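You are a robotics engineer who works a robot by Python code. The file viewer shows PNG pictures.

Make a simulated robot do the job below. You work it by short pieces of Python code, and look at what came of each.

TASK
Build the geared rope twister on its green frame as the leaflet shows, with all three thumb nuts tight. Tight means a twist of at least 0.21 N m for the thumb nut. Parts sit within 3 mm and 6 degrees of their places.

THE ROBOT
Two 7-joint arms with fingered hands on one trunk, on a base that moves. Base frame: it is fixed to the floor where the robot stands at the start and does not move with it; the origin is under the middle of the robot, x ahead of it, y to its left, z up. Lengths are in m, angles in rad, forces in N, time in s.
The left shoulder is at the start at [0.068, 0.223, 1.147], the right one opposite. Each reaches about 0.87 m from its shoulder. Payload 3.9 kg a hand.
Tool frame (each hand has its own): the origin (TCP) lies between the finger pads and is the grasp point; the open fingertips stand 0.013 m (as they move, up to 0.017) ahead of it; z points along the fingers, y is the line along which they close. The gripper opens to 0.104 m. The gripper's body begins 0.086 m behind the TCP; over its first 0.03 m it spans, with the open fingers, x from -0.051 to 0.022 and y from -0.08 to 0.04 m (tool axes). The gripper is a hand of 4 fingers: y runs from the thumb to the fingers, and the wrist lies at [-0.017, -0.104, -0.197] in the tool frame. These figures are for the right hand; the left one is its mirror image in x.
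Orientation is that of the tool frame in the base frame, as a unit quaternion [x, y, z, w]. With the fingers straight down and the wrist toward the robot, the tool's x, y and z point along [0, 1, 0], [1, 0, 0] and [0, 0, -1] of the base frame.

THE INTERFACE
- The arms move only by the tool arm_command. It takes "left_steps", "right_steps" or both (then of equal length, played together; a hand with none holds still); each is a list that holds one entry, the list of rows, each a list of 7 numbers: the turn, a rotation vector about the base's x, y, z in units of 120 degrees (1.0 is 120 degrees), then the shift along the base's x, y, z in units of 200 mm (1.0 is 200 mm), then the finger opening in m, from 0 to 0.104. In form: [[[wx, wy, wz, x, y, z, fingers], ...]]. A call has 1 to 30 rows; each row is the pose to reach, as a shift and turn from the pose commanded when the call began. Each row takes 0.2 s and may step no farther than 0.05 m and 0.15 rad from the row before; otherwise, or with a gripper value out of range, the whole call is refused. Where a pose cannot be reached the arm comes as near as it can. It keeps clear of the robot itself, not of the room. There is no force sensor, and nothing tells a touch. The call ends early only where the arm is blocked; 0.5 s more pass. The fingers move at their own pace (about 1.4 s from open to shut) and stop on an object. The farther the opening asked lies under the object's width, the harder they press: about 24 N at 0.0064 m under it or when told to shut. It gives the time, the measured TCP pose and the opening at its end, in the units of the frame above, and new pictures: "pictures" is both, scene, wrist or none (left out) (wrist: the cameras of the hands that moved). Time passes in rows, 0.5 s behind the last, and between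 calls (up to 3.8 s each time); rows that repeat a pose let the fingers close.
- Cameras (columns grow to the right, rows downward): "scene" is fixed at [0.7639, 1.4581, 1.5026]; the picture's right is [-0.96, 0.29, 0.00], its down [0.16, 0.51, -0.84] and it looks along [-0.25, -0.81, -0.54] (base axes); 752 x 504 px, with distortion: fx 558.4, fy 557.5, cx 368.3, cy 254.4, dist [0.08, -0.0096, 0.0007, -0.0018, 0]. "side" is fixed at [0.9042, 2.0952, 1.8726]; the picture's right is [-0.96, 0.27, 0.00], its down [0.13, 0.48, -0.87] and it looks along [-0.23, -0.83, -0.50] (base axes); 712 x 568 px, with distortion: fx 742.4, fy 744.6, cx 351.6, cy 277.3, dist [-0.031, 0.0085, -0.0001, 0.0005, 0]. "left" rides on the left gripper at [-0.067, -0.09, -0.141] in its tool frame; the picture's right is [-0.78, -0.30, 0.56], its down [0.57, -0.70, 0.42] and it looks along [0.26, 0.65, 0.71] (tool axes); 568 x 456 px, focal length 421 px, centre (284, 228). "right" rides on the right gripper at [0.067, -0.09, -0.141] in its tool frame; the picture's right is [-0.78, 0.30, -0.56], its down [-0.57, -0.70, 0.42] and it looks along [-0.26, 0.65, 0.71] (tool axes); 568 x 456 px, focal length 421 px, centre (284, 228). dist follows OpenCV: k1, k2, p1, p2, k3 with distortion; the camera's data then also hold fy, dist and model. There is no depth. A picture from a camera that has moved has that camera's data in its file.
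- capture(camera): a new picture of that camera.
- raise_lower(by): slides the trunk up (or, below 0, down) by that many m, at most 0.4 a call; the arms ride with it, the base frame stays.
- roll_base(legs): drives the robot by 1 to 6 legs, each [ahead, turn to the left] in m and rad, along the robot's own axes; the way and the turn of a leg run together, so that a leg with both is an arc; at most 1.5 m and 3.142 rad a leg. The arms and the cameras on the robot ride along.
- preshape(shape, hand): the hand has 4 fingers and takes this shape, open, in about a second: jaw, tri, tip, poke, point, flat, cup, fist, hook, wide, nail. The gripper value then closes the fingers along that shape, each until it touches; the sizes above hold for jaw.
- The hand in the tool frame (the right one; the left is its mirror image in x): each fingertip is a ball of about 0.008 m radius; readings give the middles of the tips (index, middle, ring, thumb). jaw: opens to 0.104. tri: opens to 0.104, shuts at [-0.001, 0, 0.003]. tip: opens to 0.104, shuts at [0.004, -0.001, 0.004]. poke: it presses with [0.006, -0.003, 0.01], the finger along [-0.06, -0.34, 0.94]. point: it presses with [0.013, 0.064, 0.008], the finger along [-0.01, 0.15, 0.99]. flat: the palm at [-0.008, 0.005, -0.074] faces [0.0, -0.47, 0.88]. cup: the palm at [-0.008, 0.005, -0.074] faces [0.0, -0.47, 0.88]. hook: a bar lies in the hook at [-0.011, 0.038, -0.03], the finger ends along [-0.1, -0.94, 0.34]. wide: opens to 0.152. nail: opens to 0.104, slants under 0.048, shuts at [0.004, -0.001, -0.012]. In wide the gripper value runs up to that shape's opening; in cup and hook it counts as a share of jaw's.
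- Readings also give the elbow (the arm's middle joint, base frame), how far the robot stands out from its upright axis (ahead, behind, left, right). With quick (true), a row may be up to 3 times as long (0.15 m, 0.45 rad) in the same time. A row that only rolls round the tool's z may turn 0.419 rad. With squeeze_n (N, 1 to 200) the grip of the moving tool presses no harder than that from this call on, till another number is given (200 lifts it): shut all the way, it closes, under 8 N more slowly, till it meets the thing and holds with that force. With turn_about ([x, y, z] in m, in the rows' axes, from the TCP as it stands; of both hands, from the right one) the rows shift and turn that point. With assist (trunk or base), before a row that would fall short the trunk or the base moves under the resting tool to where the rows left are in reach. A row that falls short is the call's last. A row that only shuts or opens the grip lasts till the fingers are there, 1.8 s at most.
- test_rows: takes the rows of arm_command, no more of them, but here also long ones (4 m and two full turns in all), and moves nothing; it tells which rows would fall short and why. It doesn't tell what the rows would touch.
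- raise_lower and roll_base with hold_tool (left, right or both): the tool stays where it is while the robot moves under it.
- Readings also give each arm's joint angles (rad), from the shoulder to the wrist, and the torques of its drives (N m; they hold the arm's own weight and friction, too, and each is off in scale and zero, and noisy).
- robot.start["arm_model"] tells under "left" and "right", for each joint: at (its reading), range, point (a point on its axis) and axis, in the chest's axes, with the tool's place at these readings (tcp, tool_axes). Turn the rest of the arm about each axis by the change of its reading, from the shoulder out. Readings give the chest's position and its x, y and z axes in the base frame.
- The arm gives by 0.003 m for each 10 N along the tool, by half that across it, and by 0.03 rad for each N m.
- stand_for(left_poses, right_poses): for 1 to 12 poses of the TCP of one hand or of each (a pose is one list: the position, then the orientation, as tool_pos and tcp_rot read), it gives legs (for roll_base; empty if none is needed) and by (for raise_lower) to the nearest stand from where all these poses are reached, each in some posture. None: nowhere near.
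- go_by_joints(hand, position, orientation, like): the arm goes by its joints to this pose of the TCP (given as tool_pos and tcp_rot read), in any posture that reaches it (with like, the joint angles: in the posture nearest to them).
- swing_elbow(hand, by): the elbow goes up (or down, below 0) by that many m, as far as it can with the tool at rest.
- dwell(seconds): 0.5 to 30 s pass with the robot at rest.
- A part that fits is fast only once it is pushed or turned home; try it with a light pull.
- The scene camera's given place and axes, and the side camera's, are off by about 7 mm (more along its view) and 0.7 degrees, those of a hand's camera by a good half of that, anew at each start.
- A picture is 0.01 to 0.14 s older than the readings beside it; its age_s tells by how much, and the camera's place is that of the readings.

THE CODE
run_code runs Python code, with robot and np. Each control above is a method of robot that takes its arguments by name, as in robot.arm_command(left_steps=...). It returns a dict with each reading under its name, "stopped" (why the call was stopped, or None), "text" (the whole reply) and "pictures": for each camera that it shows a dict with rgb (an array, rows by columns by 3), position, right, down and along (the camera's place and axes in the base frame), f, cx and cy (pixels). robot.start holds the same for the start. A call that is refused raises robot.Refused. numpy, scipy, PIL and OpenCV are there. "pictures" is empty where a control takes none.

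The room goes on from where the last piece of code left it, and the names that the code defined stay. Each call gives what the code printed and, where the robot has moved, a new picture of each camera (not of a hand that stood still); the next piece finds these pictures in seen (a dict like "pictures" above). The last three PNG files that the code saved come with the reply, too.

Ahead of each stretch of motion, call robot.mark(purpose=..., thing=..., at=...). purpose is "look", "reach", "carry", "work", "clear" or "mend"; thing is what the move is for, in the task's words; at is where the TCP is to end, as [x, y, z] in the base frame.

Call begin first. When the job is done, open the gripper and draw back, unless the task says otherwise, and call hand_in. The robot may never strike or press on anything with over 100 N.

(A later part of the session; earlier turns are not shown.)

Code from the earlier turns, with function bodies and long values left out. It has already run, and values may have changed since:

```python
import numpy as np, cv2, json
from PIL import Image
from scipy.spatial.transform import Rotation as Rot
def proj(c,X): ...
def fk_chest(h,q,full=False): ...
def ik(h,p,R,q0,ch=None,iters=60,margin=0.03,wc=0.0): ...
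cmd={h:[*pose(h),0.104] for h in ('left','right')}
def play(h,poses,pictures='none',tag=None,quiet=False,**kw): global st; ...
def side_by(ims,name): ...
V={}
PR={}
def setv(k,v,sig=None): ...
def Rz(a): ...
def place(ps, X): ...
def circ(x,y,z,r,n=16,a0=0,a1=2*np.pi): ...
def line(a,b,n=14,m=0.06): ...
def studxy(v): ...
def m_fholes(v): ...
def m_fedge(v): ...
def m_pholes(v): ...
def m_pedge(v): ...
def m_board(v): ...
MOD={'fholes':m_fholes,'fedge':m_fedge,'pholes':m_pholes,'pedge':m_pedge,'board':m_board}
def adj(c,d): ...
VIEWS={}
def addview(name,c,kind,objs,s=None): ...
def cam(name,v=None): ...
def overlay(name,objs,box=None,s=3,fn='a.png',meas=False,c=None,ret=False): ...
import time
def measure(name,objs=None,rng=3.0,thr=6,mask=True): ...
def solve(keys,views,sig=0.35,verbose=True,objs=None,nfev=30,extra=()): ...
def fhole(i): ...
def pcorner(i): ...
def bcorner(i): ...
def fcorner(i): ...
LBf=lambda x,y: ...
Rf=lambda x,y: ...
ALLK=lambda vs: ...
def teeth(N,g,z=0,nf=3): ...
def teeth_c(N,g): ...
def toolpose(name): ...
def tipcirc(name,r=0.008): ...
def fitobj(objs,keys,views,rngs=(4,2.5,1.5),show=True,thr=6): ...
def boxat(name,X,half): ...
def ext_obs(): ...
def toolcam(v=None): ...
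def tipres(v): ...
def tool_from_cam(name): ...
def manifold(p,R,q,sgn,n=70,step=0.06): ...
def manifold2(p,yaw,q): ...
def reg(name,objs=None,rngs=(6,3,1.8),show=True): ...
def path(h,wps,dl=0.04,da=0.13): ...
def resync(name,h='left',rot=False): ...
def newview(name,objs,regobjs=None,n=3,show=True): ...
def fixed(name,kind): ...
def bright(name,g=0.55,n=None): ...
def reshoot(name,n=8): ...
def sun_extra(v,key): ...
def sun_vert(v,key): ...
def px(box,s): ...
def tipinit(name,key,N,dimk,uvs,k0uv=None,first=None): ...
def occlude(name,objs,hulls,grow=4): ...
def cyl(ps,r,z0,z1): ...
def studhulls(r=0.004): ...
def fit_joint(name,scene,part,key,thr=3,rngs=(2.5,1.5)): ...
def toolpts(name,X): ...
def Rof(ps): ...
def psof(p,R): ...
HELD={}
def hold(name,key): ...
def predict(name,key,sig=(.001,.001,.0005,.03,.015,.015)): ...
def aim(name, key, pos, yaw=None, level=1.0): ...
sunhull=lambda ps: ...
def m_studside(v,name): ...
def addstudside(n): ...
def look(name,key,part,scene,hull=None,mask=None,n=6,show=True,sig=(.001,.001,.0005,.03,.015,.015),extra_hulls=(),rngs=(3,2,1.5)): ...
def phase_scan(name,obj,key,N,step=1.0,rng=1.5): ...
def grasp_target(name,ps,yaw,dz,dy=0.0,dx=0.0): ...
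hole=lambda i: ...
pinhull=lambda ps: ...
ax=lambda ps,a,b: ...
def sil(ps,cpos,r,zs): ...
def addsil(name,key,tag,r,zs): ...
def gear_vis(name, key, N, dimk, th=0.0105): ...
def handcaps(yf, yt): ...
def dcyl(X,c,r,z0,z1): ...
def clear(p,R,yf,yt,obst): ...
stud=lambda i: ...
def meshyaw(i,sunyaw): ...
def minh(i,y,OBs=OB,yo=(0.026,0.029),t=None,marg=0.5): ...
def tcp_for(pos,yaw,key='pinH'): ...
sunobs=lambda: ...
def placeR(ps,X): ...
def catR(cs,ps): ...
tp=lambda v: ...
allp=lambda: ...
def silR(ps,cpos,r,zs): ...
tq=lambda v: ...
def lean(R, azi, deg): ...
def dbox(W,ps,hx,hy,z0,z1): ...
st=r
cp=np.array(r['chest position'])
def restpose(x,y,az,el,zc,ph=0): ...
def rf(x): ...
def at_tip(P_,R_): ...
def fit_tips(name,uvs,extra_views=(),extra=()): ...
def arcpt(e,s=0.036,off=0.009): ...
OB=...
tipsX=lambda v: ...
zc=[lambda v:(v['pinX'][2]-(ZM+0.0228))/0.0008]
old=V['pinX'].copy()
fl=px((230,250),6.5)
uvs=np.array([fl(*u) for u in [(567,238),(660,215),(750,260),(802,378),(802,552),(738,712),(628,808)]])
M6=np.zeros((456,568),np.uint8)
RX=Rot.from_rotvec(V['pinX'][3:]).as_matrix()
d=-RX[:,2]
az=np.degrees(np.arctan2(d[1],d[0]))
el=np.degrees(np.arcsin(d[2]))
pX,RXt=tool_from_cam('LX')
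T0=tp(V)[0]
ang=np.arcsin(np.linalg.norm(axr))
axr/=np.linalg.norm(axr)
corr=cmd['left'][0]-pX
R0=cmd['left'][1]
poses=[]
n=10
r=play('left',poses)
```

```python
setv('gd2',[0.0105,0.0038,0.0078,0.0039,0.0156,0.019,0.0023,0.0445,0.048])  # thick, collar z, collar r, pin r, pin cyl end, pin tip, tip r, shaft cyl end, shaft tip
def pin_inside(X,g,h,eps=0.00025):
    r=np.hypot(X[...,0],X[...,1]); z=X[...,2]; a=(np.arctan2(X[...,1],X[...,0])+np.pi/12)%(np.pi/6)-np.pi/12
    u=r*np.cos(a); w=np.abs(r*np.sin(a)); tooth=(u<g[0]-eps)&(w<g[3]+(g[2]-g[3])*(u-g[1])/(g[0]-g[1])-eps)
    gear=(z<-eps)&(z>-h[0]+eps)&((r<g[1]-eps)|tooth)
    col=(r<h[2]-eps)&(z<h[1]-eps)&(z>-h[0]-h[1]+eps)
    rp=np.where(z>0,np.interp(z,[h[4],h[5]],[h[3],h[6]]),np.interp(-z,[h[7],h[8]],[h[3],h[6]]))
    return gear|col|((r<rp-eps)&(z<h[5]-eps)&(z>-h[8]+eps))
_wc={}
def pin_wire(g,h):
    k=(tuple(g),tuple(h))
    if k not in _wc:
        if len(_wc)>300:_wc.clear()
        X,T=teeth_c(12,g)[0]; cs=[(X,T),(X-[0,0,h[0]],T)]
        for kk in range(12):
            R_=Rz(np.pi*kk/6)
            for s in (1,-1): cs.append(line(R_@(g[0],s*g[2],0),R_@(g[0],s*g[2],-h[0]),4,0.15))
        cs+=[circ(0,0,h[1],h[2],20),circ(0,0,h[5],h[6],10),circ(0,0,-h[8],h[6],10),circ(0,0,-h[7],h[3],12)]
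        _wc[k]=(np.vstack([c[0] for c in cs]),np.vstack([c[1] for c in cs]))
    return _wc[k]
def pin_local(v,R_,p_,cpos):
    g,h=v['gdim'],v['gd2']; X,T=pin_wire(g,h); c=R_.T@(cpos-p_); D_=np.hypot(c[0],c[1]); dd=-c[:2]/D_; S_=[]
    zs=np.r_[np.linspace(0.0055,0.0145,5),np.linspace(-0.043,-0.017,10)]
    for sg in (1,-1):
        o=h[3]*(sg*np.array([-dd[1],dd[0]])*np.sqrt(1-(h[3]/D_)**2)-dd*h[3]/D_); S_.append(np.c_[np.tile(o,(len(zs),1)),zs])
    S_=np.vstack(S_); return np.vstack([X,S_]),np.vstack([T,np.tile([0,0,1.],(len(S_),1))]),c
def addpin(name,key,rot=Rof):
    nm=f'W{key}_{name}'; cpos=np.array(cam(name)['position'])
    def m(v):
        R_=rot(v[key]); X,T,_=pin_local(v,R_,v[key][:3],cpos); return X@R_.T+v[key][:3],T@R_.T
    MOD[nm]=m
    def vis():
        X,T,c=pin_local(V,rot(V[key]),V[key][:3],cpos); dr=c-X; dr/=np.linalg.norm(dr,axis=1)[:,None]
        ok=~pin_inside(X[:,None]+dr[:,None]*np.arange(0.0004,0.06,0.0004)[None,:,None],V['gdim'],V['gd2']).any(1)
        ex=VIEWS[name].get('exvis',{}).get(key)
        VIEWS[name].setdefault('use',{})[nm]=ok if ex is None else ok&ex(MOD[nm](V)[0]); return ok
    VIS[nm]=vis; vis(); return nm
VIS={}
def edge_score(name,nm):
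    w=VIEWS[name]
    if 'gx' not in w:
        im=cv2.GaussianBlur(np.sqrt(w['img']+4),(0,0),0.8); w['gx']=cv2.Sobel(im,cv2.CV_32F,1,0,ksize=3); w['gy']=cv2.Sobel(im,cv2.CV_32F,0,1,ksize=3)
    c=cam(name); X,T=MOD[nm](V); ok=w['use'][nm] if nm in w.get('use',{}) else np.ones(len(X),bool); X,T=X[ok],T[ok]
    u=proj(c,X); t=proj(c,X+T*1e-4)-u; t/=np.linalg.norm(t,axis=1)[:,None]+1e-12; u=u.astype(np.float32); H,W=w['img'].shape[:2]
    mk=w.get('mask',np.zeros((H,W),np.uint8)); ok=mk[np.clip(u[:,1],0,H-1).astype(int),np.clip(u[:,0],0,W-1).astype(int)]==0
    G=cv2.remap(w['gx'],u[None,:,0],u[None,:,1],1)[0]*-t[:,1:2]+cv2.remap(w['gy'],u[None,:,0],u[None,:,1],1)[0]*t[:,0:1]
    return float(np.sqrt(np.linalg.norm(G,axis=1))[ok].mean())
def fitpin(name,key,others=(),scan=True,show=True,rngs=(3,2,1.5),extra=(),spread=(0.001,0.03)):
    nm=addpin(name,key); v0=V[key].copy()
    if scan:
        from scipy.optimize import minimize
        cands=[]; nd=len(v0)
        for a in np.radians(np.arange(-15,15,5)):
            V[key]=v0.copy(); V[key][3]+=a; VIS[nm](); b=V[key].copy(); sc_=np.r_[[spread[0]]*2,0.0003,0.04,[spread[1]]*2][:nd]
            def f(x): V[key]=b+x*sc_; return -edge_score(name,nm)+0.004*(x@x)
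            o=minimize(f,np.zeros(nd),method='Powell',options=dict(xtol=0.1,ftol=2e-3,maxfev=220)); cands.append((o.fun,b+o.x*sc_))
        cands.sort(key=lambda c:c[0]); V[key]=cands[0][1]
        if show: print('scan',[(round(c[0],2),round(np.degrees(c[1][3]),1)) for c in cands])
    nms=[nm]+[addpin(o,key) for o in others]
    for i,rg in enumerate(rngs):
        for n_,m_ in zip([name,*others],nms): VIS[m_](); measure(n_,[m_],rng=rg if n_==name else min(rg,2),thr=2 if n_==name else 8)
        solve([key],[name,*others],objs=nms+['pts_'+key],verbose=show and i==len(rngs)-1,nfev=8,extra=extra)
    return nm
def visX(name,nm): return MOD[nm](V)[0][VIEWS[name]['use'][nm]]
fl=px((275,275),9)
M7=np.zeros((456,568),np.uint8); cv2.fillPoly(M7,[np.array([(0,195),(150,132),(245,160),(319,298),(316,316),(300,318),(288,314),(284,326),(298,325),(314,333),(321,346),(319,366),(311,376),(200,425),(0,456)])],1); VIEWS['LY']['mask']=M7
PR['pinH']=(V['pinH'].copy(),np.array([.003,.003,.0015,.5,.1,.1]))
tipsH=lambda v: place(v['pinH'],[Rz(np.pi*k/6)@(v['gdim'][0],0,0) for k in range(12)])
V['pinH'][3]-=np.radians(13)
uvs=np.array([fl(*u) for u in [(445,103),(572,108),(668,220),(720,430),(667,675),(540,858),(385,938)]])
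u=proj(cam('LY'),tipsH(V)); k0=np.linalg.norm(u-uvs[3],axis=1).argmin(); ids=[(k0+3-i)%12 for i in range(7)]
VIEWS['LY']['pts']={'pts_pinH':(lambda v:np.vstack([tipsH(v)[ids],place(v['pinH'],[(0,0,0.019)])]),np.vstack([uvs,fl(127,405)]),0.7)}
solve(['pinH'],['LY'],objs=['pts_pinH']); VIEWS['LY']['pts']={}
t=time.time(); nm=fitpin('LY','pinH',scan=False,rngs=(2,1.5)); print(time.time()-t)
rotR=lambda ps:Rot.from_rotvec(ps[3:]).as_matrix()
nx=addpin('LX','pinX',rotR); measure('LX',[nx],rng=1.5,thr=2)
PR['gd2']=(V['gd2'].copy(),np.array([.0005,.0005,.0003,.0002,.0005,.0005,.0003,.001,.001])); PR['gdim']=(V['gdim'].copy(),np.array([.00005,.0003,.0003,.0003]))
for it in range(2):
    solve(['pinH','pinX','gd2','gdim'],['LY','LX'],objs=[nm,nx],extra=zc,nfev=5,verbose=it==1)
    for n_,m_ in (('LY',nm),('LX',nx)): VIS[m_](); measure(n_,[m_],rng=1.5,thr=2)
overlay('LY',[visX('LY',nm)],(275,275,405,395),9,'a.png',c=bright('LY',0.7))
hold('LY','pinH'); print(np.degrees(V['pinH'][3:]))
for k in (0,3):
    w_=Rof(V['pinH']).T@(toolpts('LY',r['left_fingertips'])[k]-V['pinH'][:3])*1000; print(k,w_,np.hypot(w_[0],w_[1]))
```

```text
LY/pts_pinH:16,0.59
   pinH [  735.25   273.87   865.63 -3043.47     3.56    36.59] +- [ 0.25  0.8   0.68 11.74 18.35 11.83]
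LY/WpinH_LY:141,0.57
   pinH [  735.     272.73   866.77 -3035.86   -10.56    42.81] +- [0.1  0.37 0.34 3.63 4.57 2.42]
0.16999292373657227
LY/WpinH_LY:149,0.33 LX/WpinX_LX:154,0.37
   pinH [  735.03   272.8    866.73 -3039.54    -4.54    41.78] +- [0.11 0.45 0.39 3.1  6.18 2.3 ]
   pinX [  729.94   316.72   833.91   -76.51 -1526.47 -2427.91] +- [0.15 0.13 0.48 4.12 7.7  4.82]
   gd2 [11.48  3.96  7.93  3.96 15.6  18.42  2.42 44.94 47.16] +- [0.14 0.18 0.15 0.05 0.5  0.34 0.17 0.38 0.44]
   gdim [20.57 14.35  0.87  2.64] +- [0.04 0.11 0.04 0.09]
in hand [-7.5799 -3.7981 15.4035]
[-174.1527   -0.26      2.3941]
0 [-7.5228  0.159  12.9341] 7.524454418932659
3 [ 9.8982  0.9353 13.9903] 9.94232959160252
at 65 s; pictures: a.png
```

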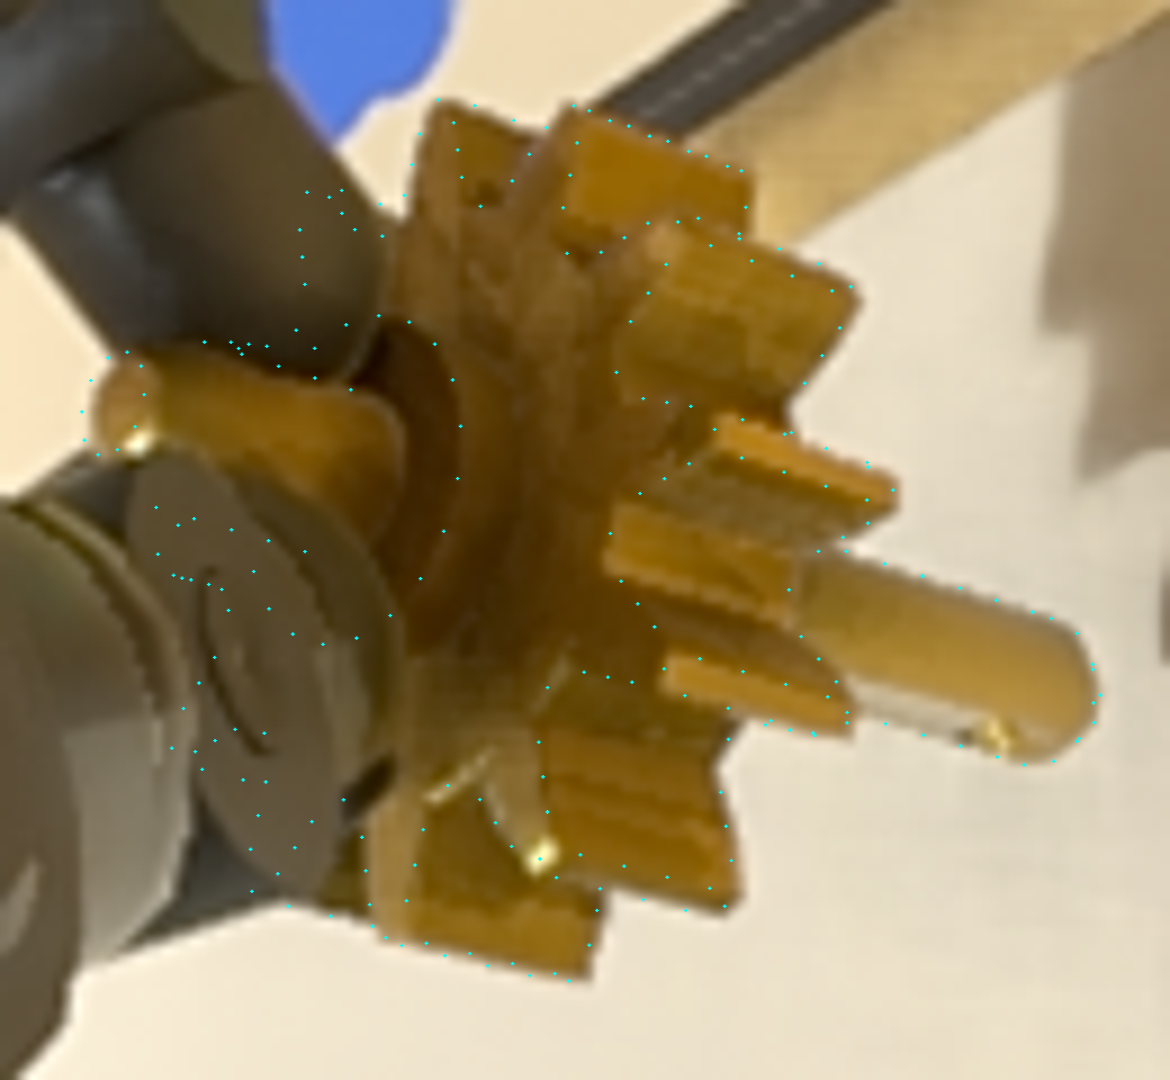

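```python
def wrap(a,per): return (a+per/2)%per-per/2
def mesh_target(i,key='pinH',near=None):
    ty=np.radians(meshyaw(i,V['sunF'][3])); y0=V[key][3] if near is None else near
    return y0+wrap(ty-y0,np.pi/6)
yT=mesh_target(0,near=V['pinH'][3]-np.radians(15)); print(np.degrees(yT-V['pinH'][3]))
y0=V['pinH'][3]; h0=hole(0)
wps=[]
for pos,fr,lv in [(V['pinH'][:3]+[-0.003,-0.003,0.03],0.1,0.3),(np.array([0.712,0.25,0.932]),0.3,0.7),(np.array([0.655,0.213,0.936]),0.7,1),(h0+[0.008,-0.002,0.061],1,1),(h0+[0,0,0.054],1,1)]:
    wps.append((*aim('LY','pinH',pos,y0+(yT-y0)*fr,lv),0))
ps=path('left',wps,dl=0.022)
q=np.array(st['left_joint angles'])
for p_,R_,_ in ps: q,e=ik('left',p_,R_,q)
pt=fk_chest('left',q,True)[2]+cp; print(q.round(2),e,'wrist',pt[5],'elbow',pt[3])
pe,Re=aim('LY','pinH',h0+[0,0,0.0135],yT); print(clear(pe,Re,0.016,0.018,OB))
robot.mark(purpose='carry',thing='first pinion',at=[float(x) for x in pe])
r=play('left',ps); print(r['left_fingertips'])
def lookpin(name,mask,scene=('fholes','fedge','board','studs','ss'),scan=True,i=None,obs=()):
    look(name,'pinH',None,[],pinhull,mask)
    sc_=[addstudside(name) if s_=='ss' else s_ for s_ in scene]; hl=[cyl(V['pinH'],0.021,-0.012,0),cyl(V['pinH'],0.004,-0.048,0.019)]
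    occlude(name,[s_ for s_ in sc_ if s_ not in('studs','sunF') and s_[:3]!='ss_'],hl+studhulls()+sunobs()+list(obs)); occlude(name,[s_ for s_ in sc_ if s_ in('studs','sunF') or s_[:3]=='ss_'],hl+list(obs))
    fitobj(sc_,['d_'+name],[name],(4,2.5,1.5),True,thr=3)
    p,R=tool_from_cam(name); print('tool err',(p-cmd['left'][0])*1000)
    predict(name,'pinH',(.002,.002,.001,.3,.05,.05)); pr=V['pinH'].copy()
    nm=fitpin(name,'pinH',scan=scan); print('  slip',(V['pinH']-pr)*1000); hold(name,'pinH')
    if i is not None: print('top-hole',(V['pinH'][:3]-hole(i))*1000,'tip-hole',(place(V['pinH'],[(0,0,-0.047)])[0]-hole(i))*1000,'mesh err deg',np.degrees(V['pinH'][3]-mesh_target(i)),'tilt',np.degrees(V['pinH'][4:]))
    return nm,sc_
nm,sc_=lookpin('La',M7,i=0)
overlay('La',[visX('La',nm),*sc_,'sunF'],(180,100,568,456),3.2,'a.png',c=bright('La',0.7))
```

```text
-18.03321363484895
[ 0.39  0.19 -0.32  1.91 -0.37 -1.67  0.46] 7.648545175828371e-08 wrist [0.4733 0.1587 1.1183] elbow [0.2131 0.2599 0.9144]
{'sN': 5.6, 'sF': 6.9, 'sL': 67.5, 'sun': 6.7, 'shaft': 14.5}
t=68.3 left pos [0.5917 0.2298 0.9442] err [-1.5634  1.4273  1.0939] rot err [ 0.0038 -0.0009 -0.0055] gap 0.0059 stopped None
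   q [ 0.391  0.253 -0.356  1.927 -0.326 -1.688  0.501] tau [13.46  0.21  3.68  6.73 -1.3   0.63  0.03] chest [0.0004, 0.001, 1.1667]
[[-0.0075, 0.005, 0.0033], [0.0114, -0.002, -0.0579], [0.0298, -0.0055, -0.0651], [0.0003, -0.0112, 0.0023]]
La tool [590.8922 229.2782 944.8081] err [-2.3712  0.9055  1.702 ] rot [ 0.0045 -0.001  -0.0041]
La/fholes:10,0.33 La/fedge:34,0.10 La/board:64,0.10 La/studs:23,0.46 La/ss_La:21,0.32
   d_La [ 1.15 -0.35 -0.33 -0.17  1.3   0.21] +- [0.22 0.16 0.16 0.53 0.63 0.94]
tool err [-2.2938 -0.0444  1.2591]
scan [(np.float64(-3.15), np.float64(169.9)), (np.float64(-3.14), np.float64(170.2)), (np.float64(-3.1), np.float64(169.9)), (np.float64(-3.1), np.float64(170.3)), (np.float64(-2.95), np.float64(169.5)), (np.float64(-2.12), np.float64(152.2))]
La/WpinH_La:167,0.40
   pinH [ 591.09  225.25  926.59 2968.45   -1.63   -6.09] +- [0.16 0.25 0.27 3.   3.17 2.47]
  slip [  0.414   -0.1637  -0.4415  46.4593  -1.6879 -11.7356]
in hand [-7.9674 -3.5104 15.8037]
top-hole [-2.6097  0.5928 54.0099] tip-hole [-2.3235  0.5161  7.0108] mesh err deg 2.2656084137272385 tilt [-0.0935 -0.3489]
at 68 s; pictures: scene, left, side, a.png
```

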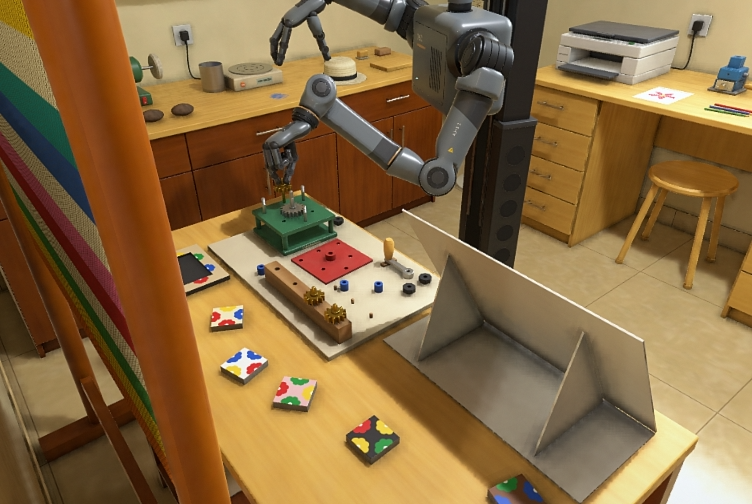

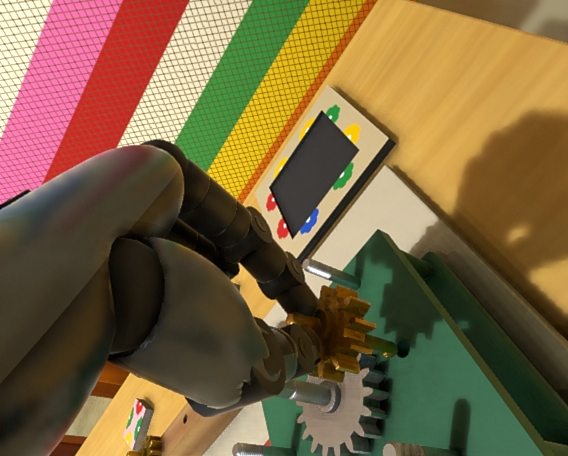

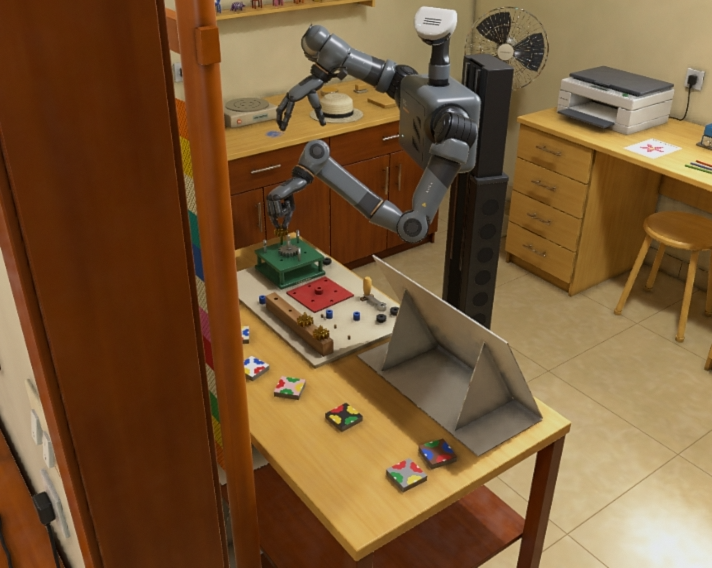

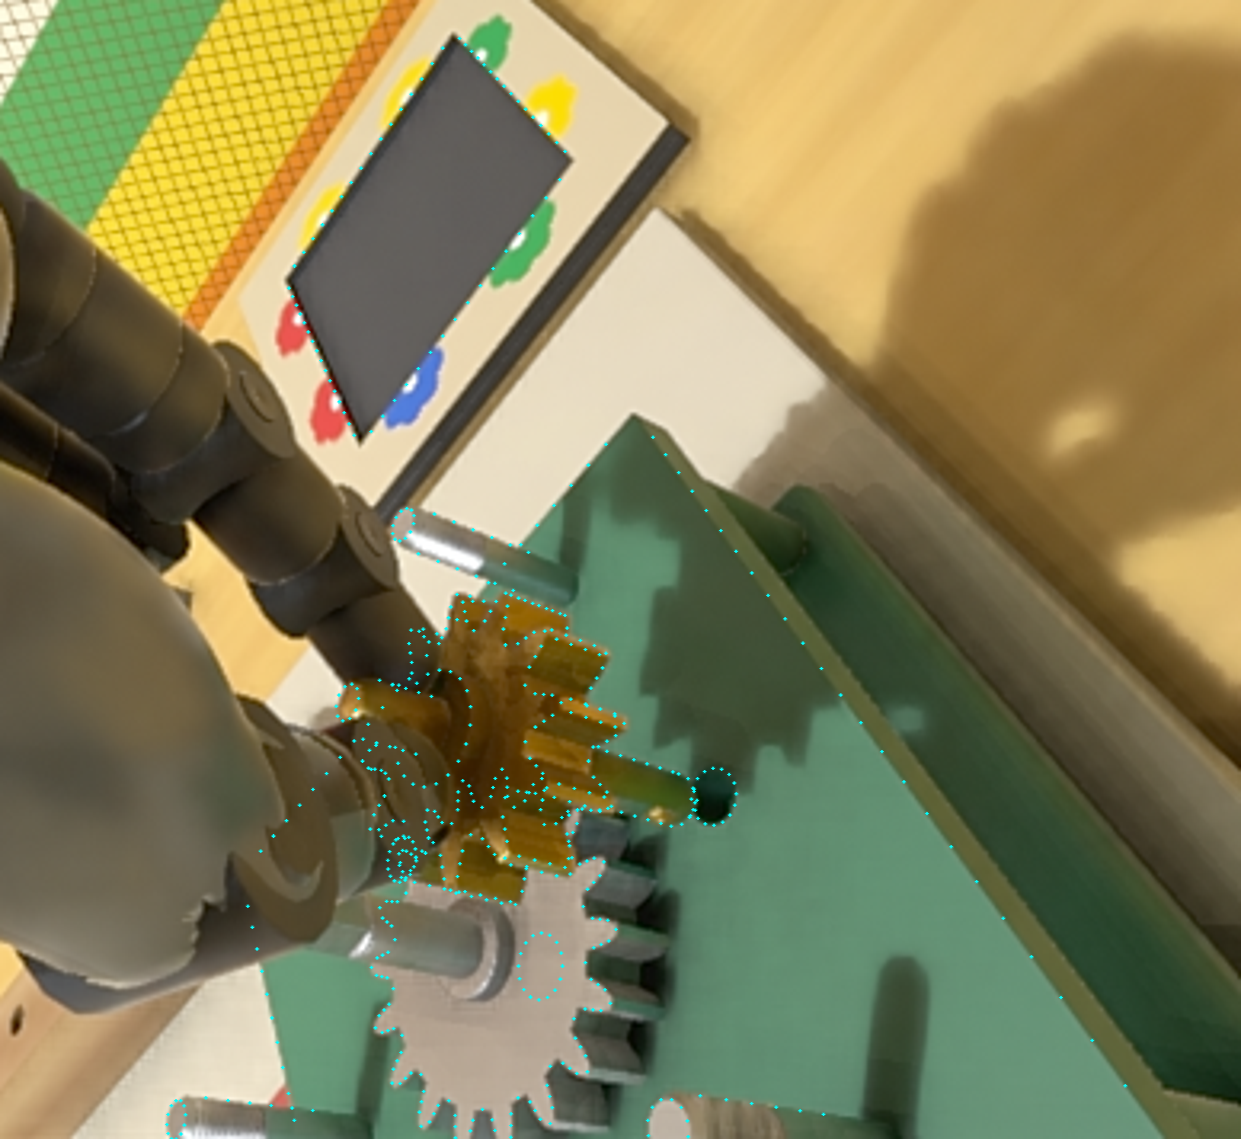

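```python
yT=mesh_target(0)
pa_,Ra_=aim('La','pinH',h0+[0,0,0.0505],yT,0.7); pb_,_=aim('La','pinH',h0+[0,0,0.0285],yT,0.7)
r=play('left',path('left',[(pa_+[0,0,0.001],Ra_,0,1),(pa_-[0,0,0.002],Ra_,0,1),(pa_-[0,0,0.006],Ra_,0,1),(pb_,Ra_,0,3)])); print(r['left_fingertips'])
nm,sc_=lookpin('Lb',M7,i=0)
overlay('Lb',[visX('Lb',nm),'sunF'],(260,250,440,456),6,'a.png',c=bright('Lb',0.7))
```

```text
t=69.8 left pos [0.5963 0.2276 0.9166] err [ 0.23   -0.1587 -1.0001] rot err [ 0.0029 -0.0011 -0.0014] gap 0.0059 stopped None
   q [ 0.344  0.258 -0.37   1.899 -0.321 -1.602  0.51 ] tau [13.09  0.82  3.83  7.23 -1.32  0.81  0.07] chest [0.0002, 0.001, 1.1667]
[[-0.0075, 0.005, 0.0033], [0.0114, -0.002, -0.0579], [0.0298, -0.0055, -0.0651], [0.0003, -0.0112, 0.0023]]
Lb tool [596.0578 228.1079 918.2857] err [-0.0121  0.3491  0.6857] rot [ 0.0031 -0.0028 -0.0004]
Lb/fedge:34,0.16 Lb/board:42,0.14 Lb/ss_Lb:7,0.29 Lb/studs:4,0.18
   d_Lb [ 1.62  0.62 -0.73  1.57  1.08  2.5 ] +- [0.25 0.19 0.21 0.65 0.75 1.14]
tool err [-1.2909 -0.5671 -0.4528]
scan [(np.float64(-2.74), np.float64(167.9)), (np.float64(-2.73), np.float64(167.8)), (np.float64(-2.63), np.float64(169.1)), (np.float64(-2.59), np.float64(168.1)), (np.float64(-2.58), np.float64(167.2)), (np.float64(-2.49), np.float64(166.2))]
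Lb/WpinH_Lb:163,0.50
   pinH [ 594.26  223.55  900.05 2927.9    17.58   -0.69] +- [0.17 0.26 0.28 3.33 3.87 3.69]
  slip [-0.493  -0.5306  0.6714 -7.1626 20.9505  2.9351]
in hand [-8.1526 -3.9821 14.9559]
top-hole [ 0.561  -1.1039 27.4681] tip-hole [  0.5934  -0.2779 -19.5247] mesh err deg -0.05789963184424415 tilt [ 1.0071 -0.0396]
at 70 s; pictures: scene, left, side, a.png
```

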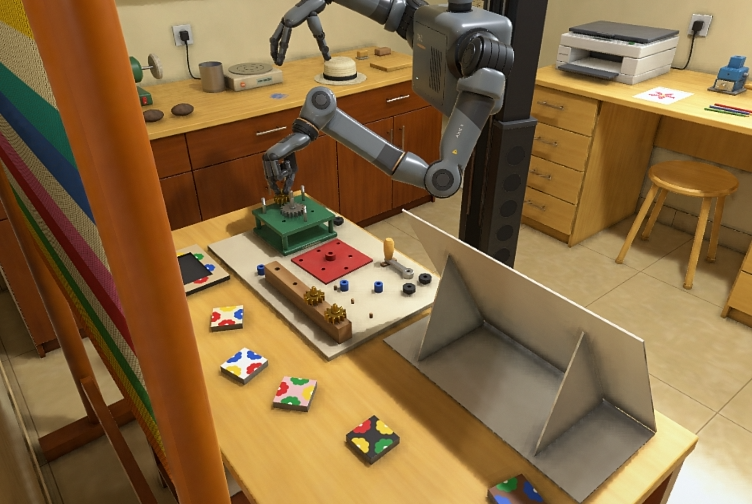

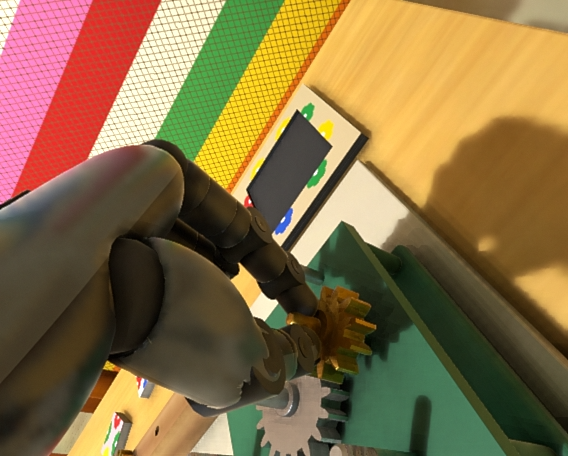

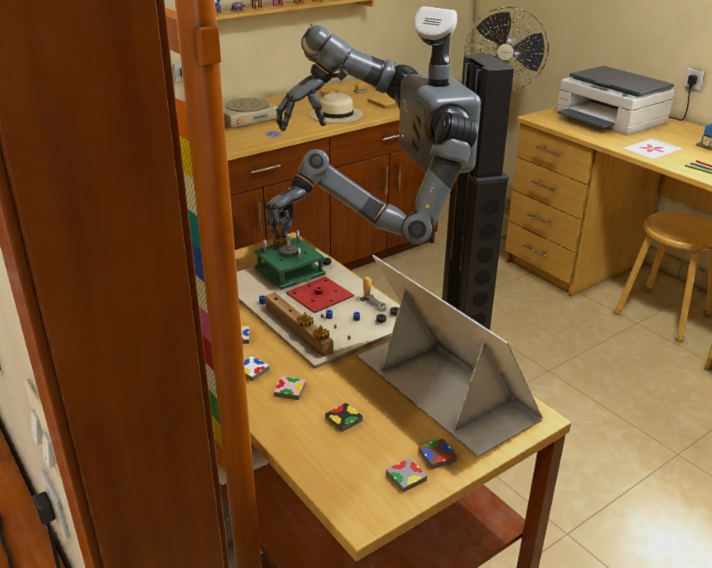

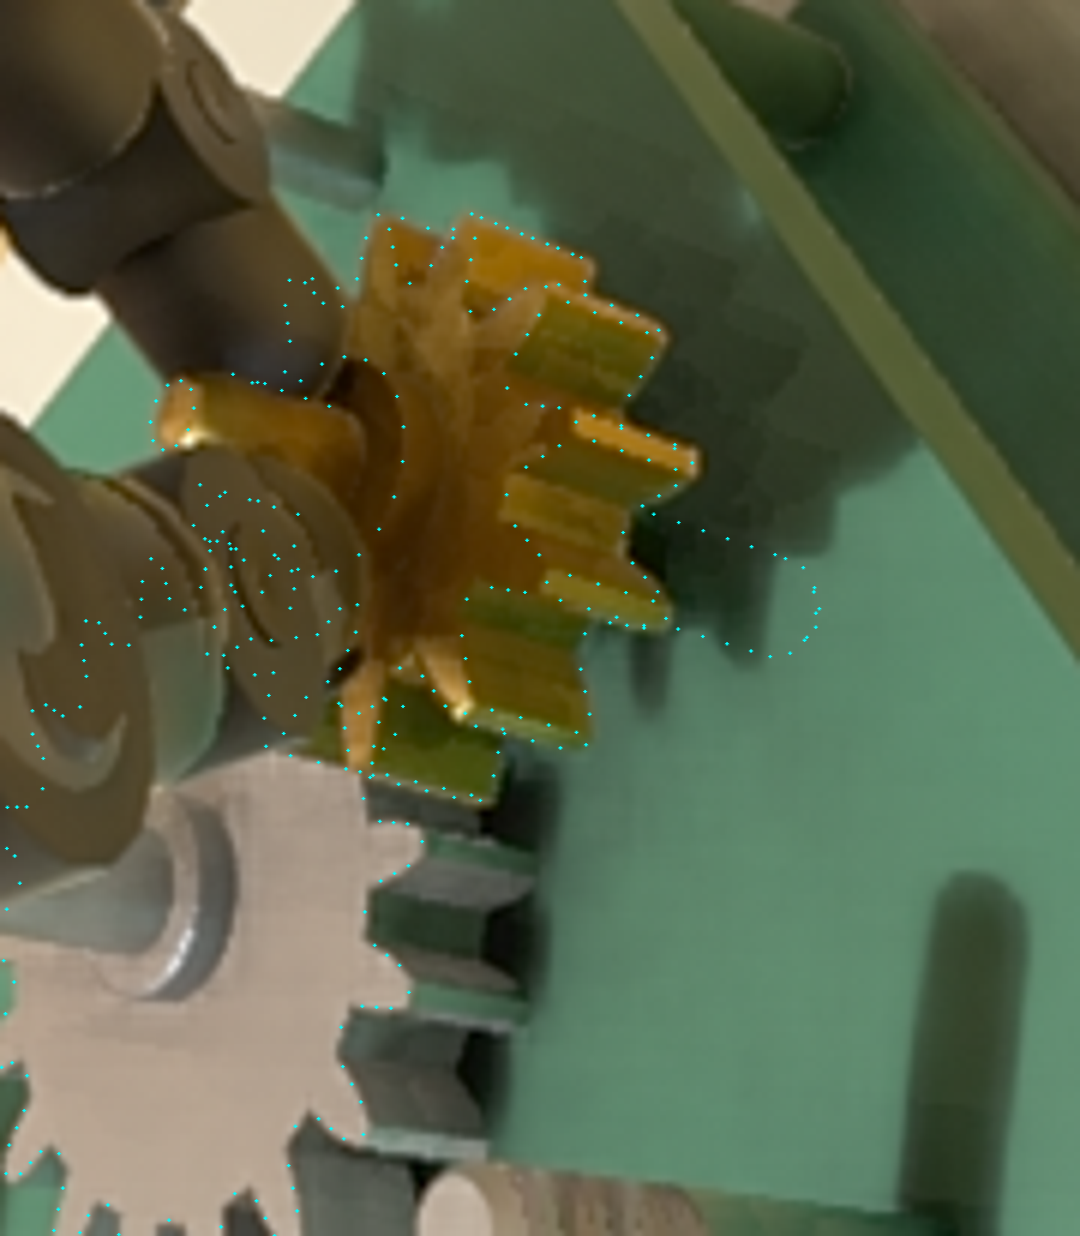

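```python
pa_,Ra_=aim('Lb','pinH',h0+[0.0002,-0.0003,0.0145],None,0)
r=play('left',path('left',[(pa_,Ra_,0,4)])); print(r['left_fingertips'])
nm,sc_=lookpin('Lc',M7,scene=('fedge','board','sunF'),i=0,scan=False)
overlay('Lc',[visX('Lc',nm),'sunF'],(260,250,440,456),5,'a.png',c=bright('Lc',0.7))
```

```text
t=70.9 left pos [0.5949 0.2288 0.9024] err [-0.809   0.2373 -2.232 ] rot err [ 0.0032 -0.0039 -0.0019] gap 0.0059 stopped None
   q [ 0.319  0.26  -0.377  1.887 -0.33  -1.569  0.524] tau [12.77  1.01  3.84  7.04 -1.36  0.77  0.08] chest [0.0001, 0.001, 1.1667]
[[-0.0075, 0.005, 0.0033], [0.0114, -0.002, -0.0579], [0.0298, -0.0055, -0.0651], [0.0003, -0.0112, 0.0023]]
Lc tool [595.7338 229.0064 903.978 ] err [ 0.0248  0.4437 -0.654 ] rot [ 0.0038 -0.0041 -0.    ]
Lc/fedge:32,0.26 Lc/board:40,0.13 Lc/sunF:53,0.22
   d_Lc [ 0.77  0.19 -1.16  0.49  1.3   0.53] +- [0.24 0.16 0.17 0.59 0.79 1.07]
tool err [-0.9674 -0.4455 -0.618 ]
Lc/WpinH_Lc:152,0.43
   pinH [ 593.78  223.61  887.4  2932.02  -14.28    9.53] +- [0.17 0.24 0.27 3.33 5.29 4.21]
  slip [ -0.4503  -0.9018   0.4988   5.4977 -33.8993  11.0941]
in hand [-8.7413 -4.5106 14.1567]
top-hole [ 0.0828 -1.0445 14.8257] tip-hole [ -0.3649  -1.7156 -32.1674] mesh err deg 0.17842499433344258 tilt [-0.8182  0.5458]
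at 71 s; pictures: scene, left, side, a.png
```

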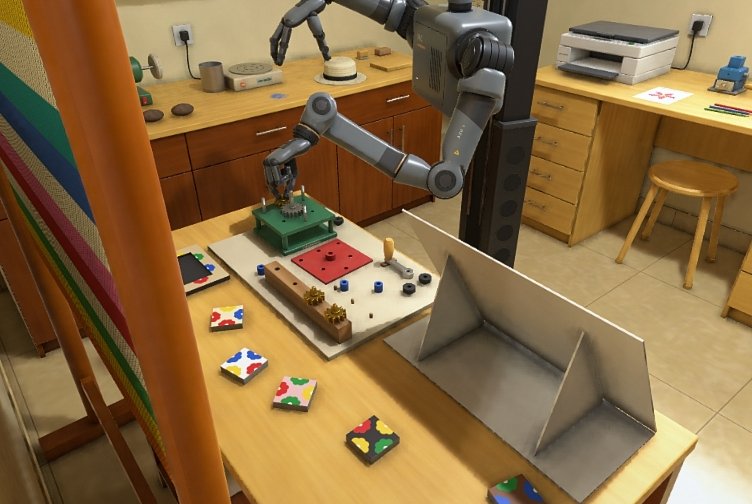

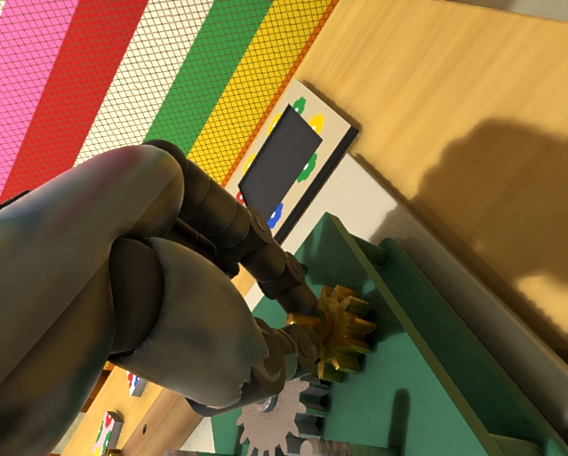

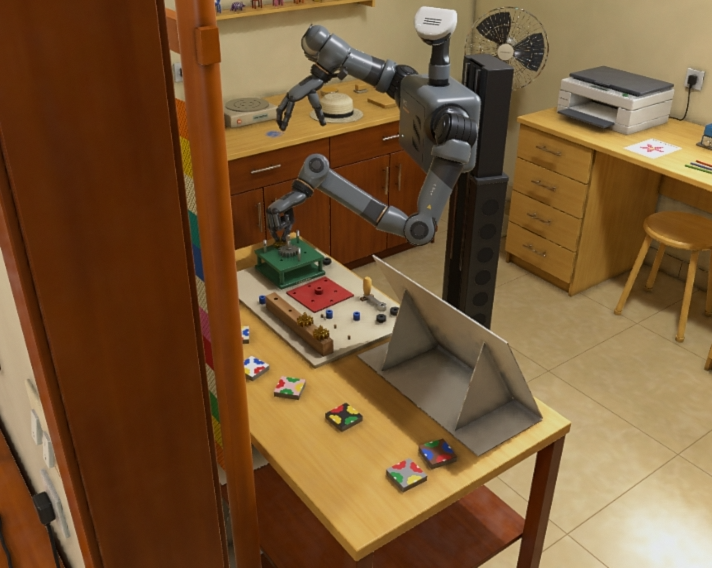

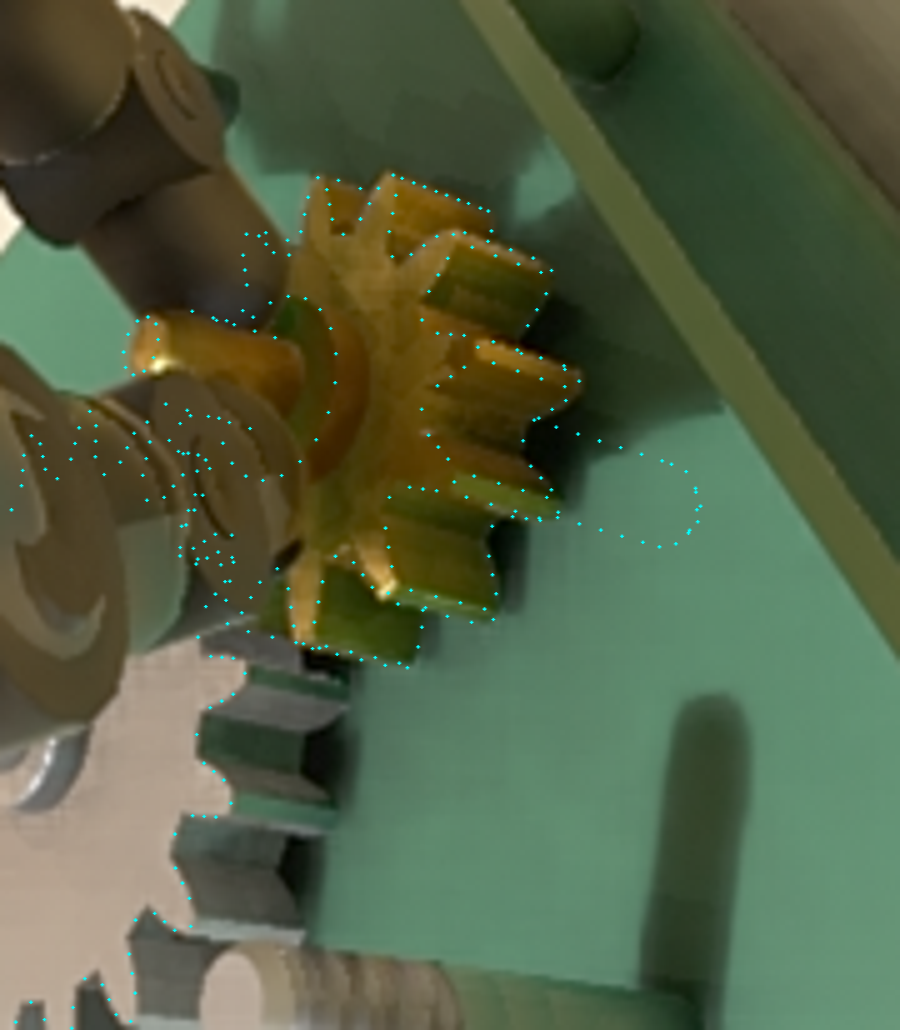

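```python
import inspect
fixed('S14','S'); fixed('D10','D')
a=overlay('S14',[],boxat('S14',[0.53,0.42,0.85],130),4,ret=True,c=bright('S14',0.8)); 
Image.fromarray(a).save('a.png')
overlay('Lc',[],None,1.8,'b.png',c=bright('Lc',0.7))
overlay('L0',[],None,1.8,'c.png',c=bright('L0',0.8))
```

```text
at 71 s; pictures: a.png, b.png, c.png
```

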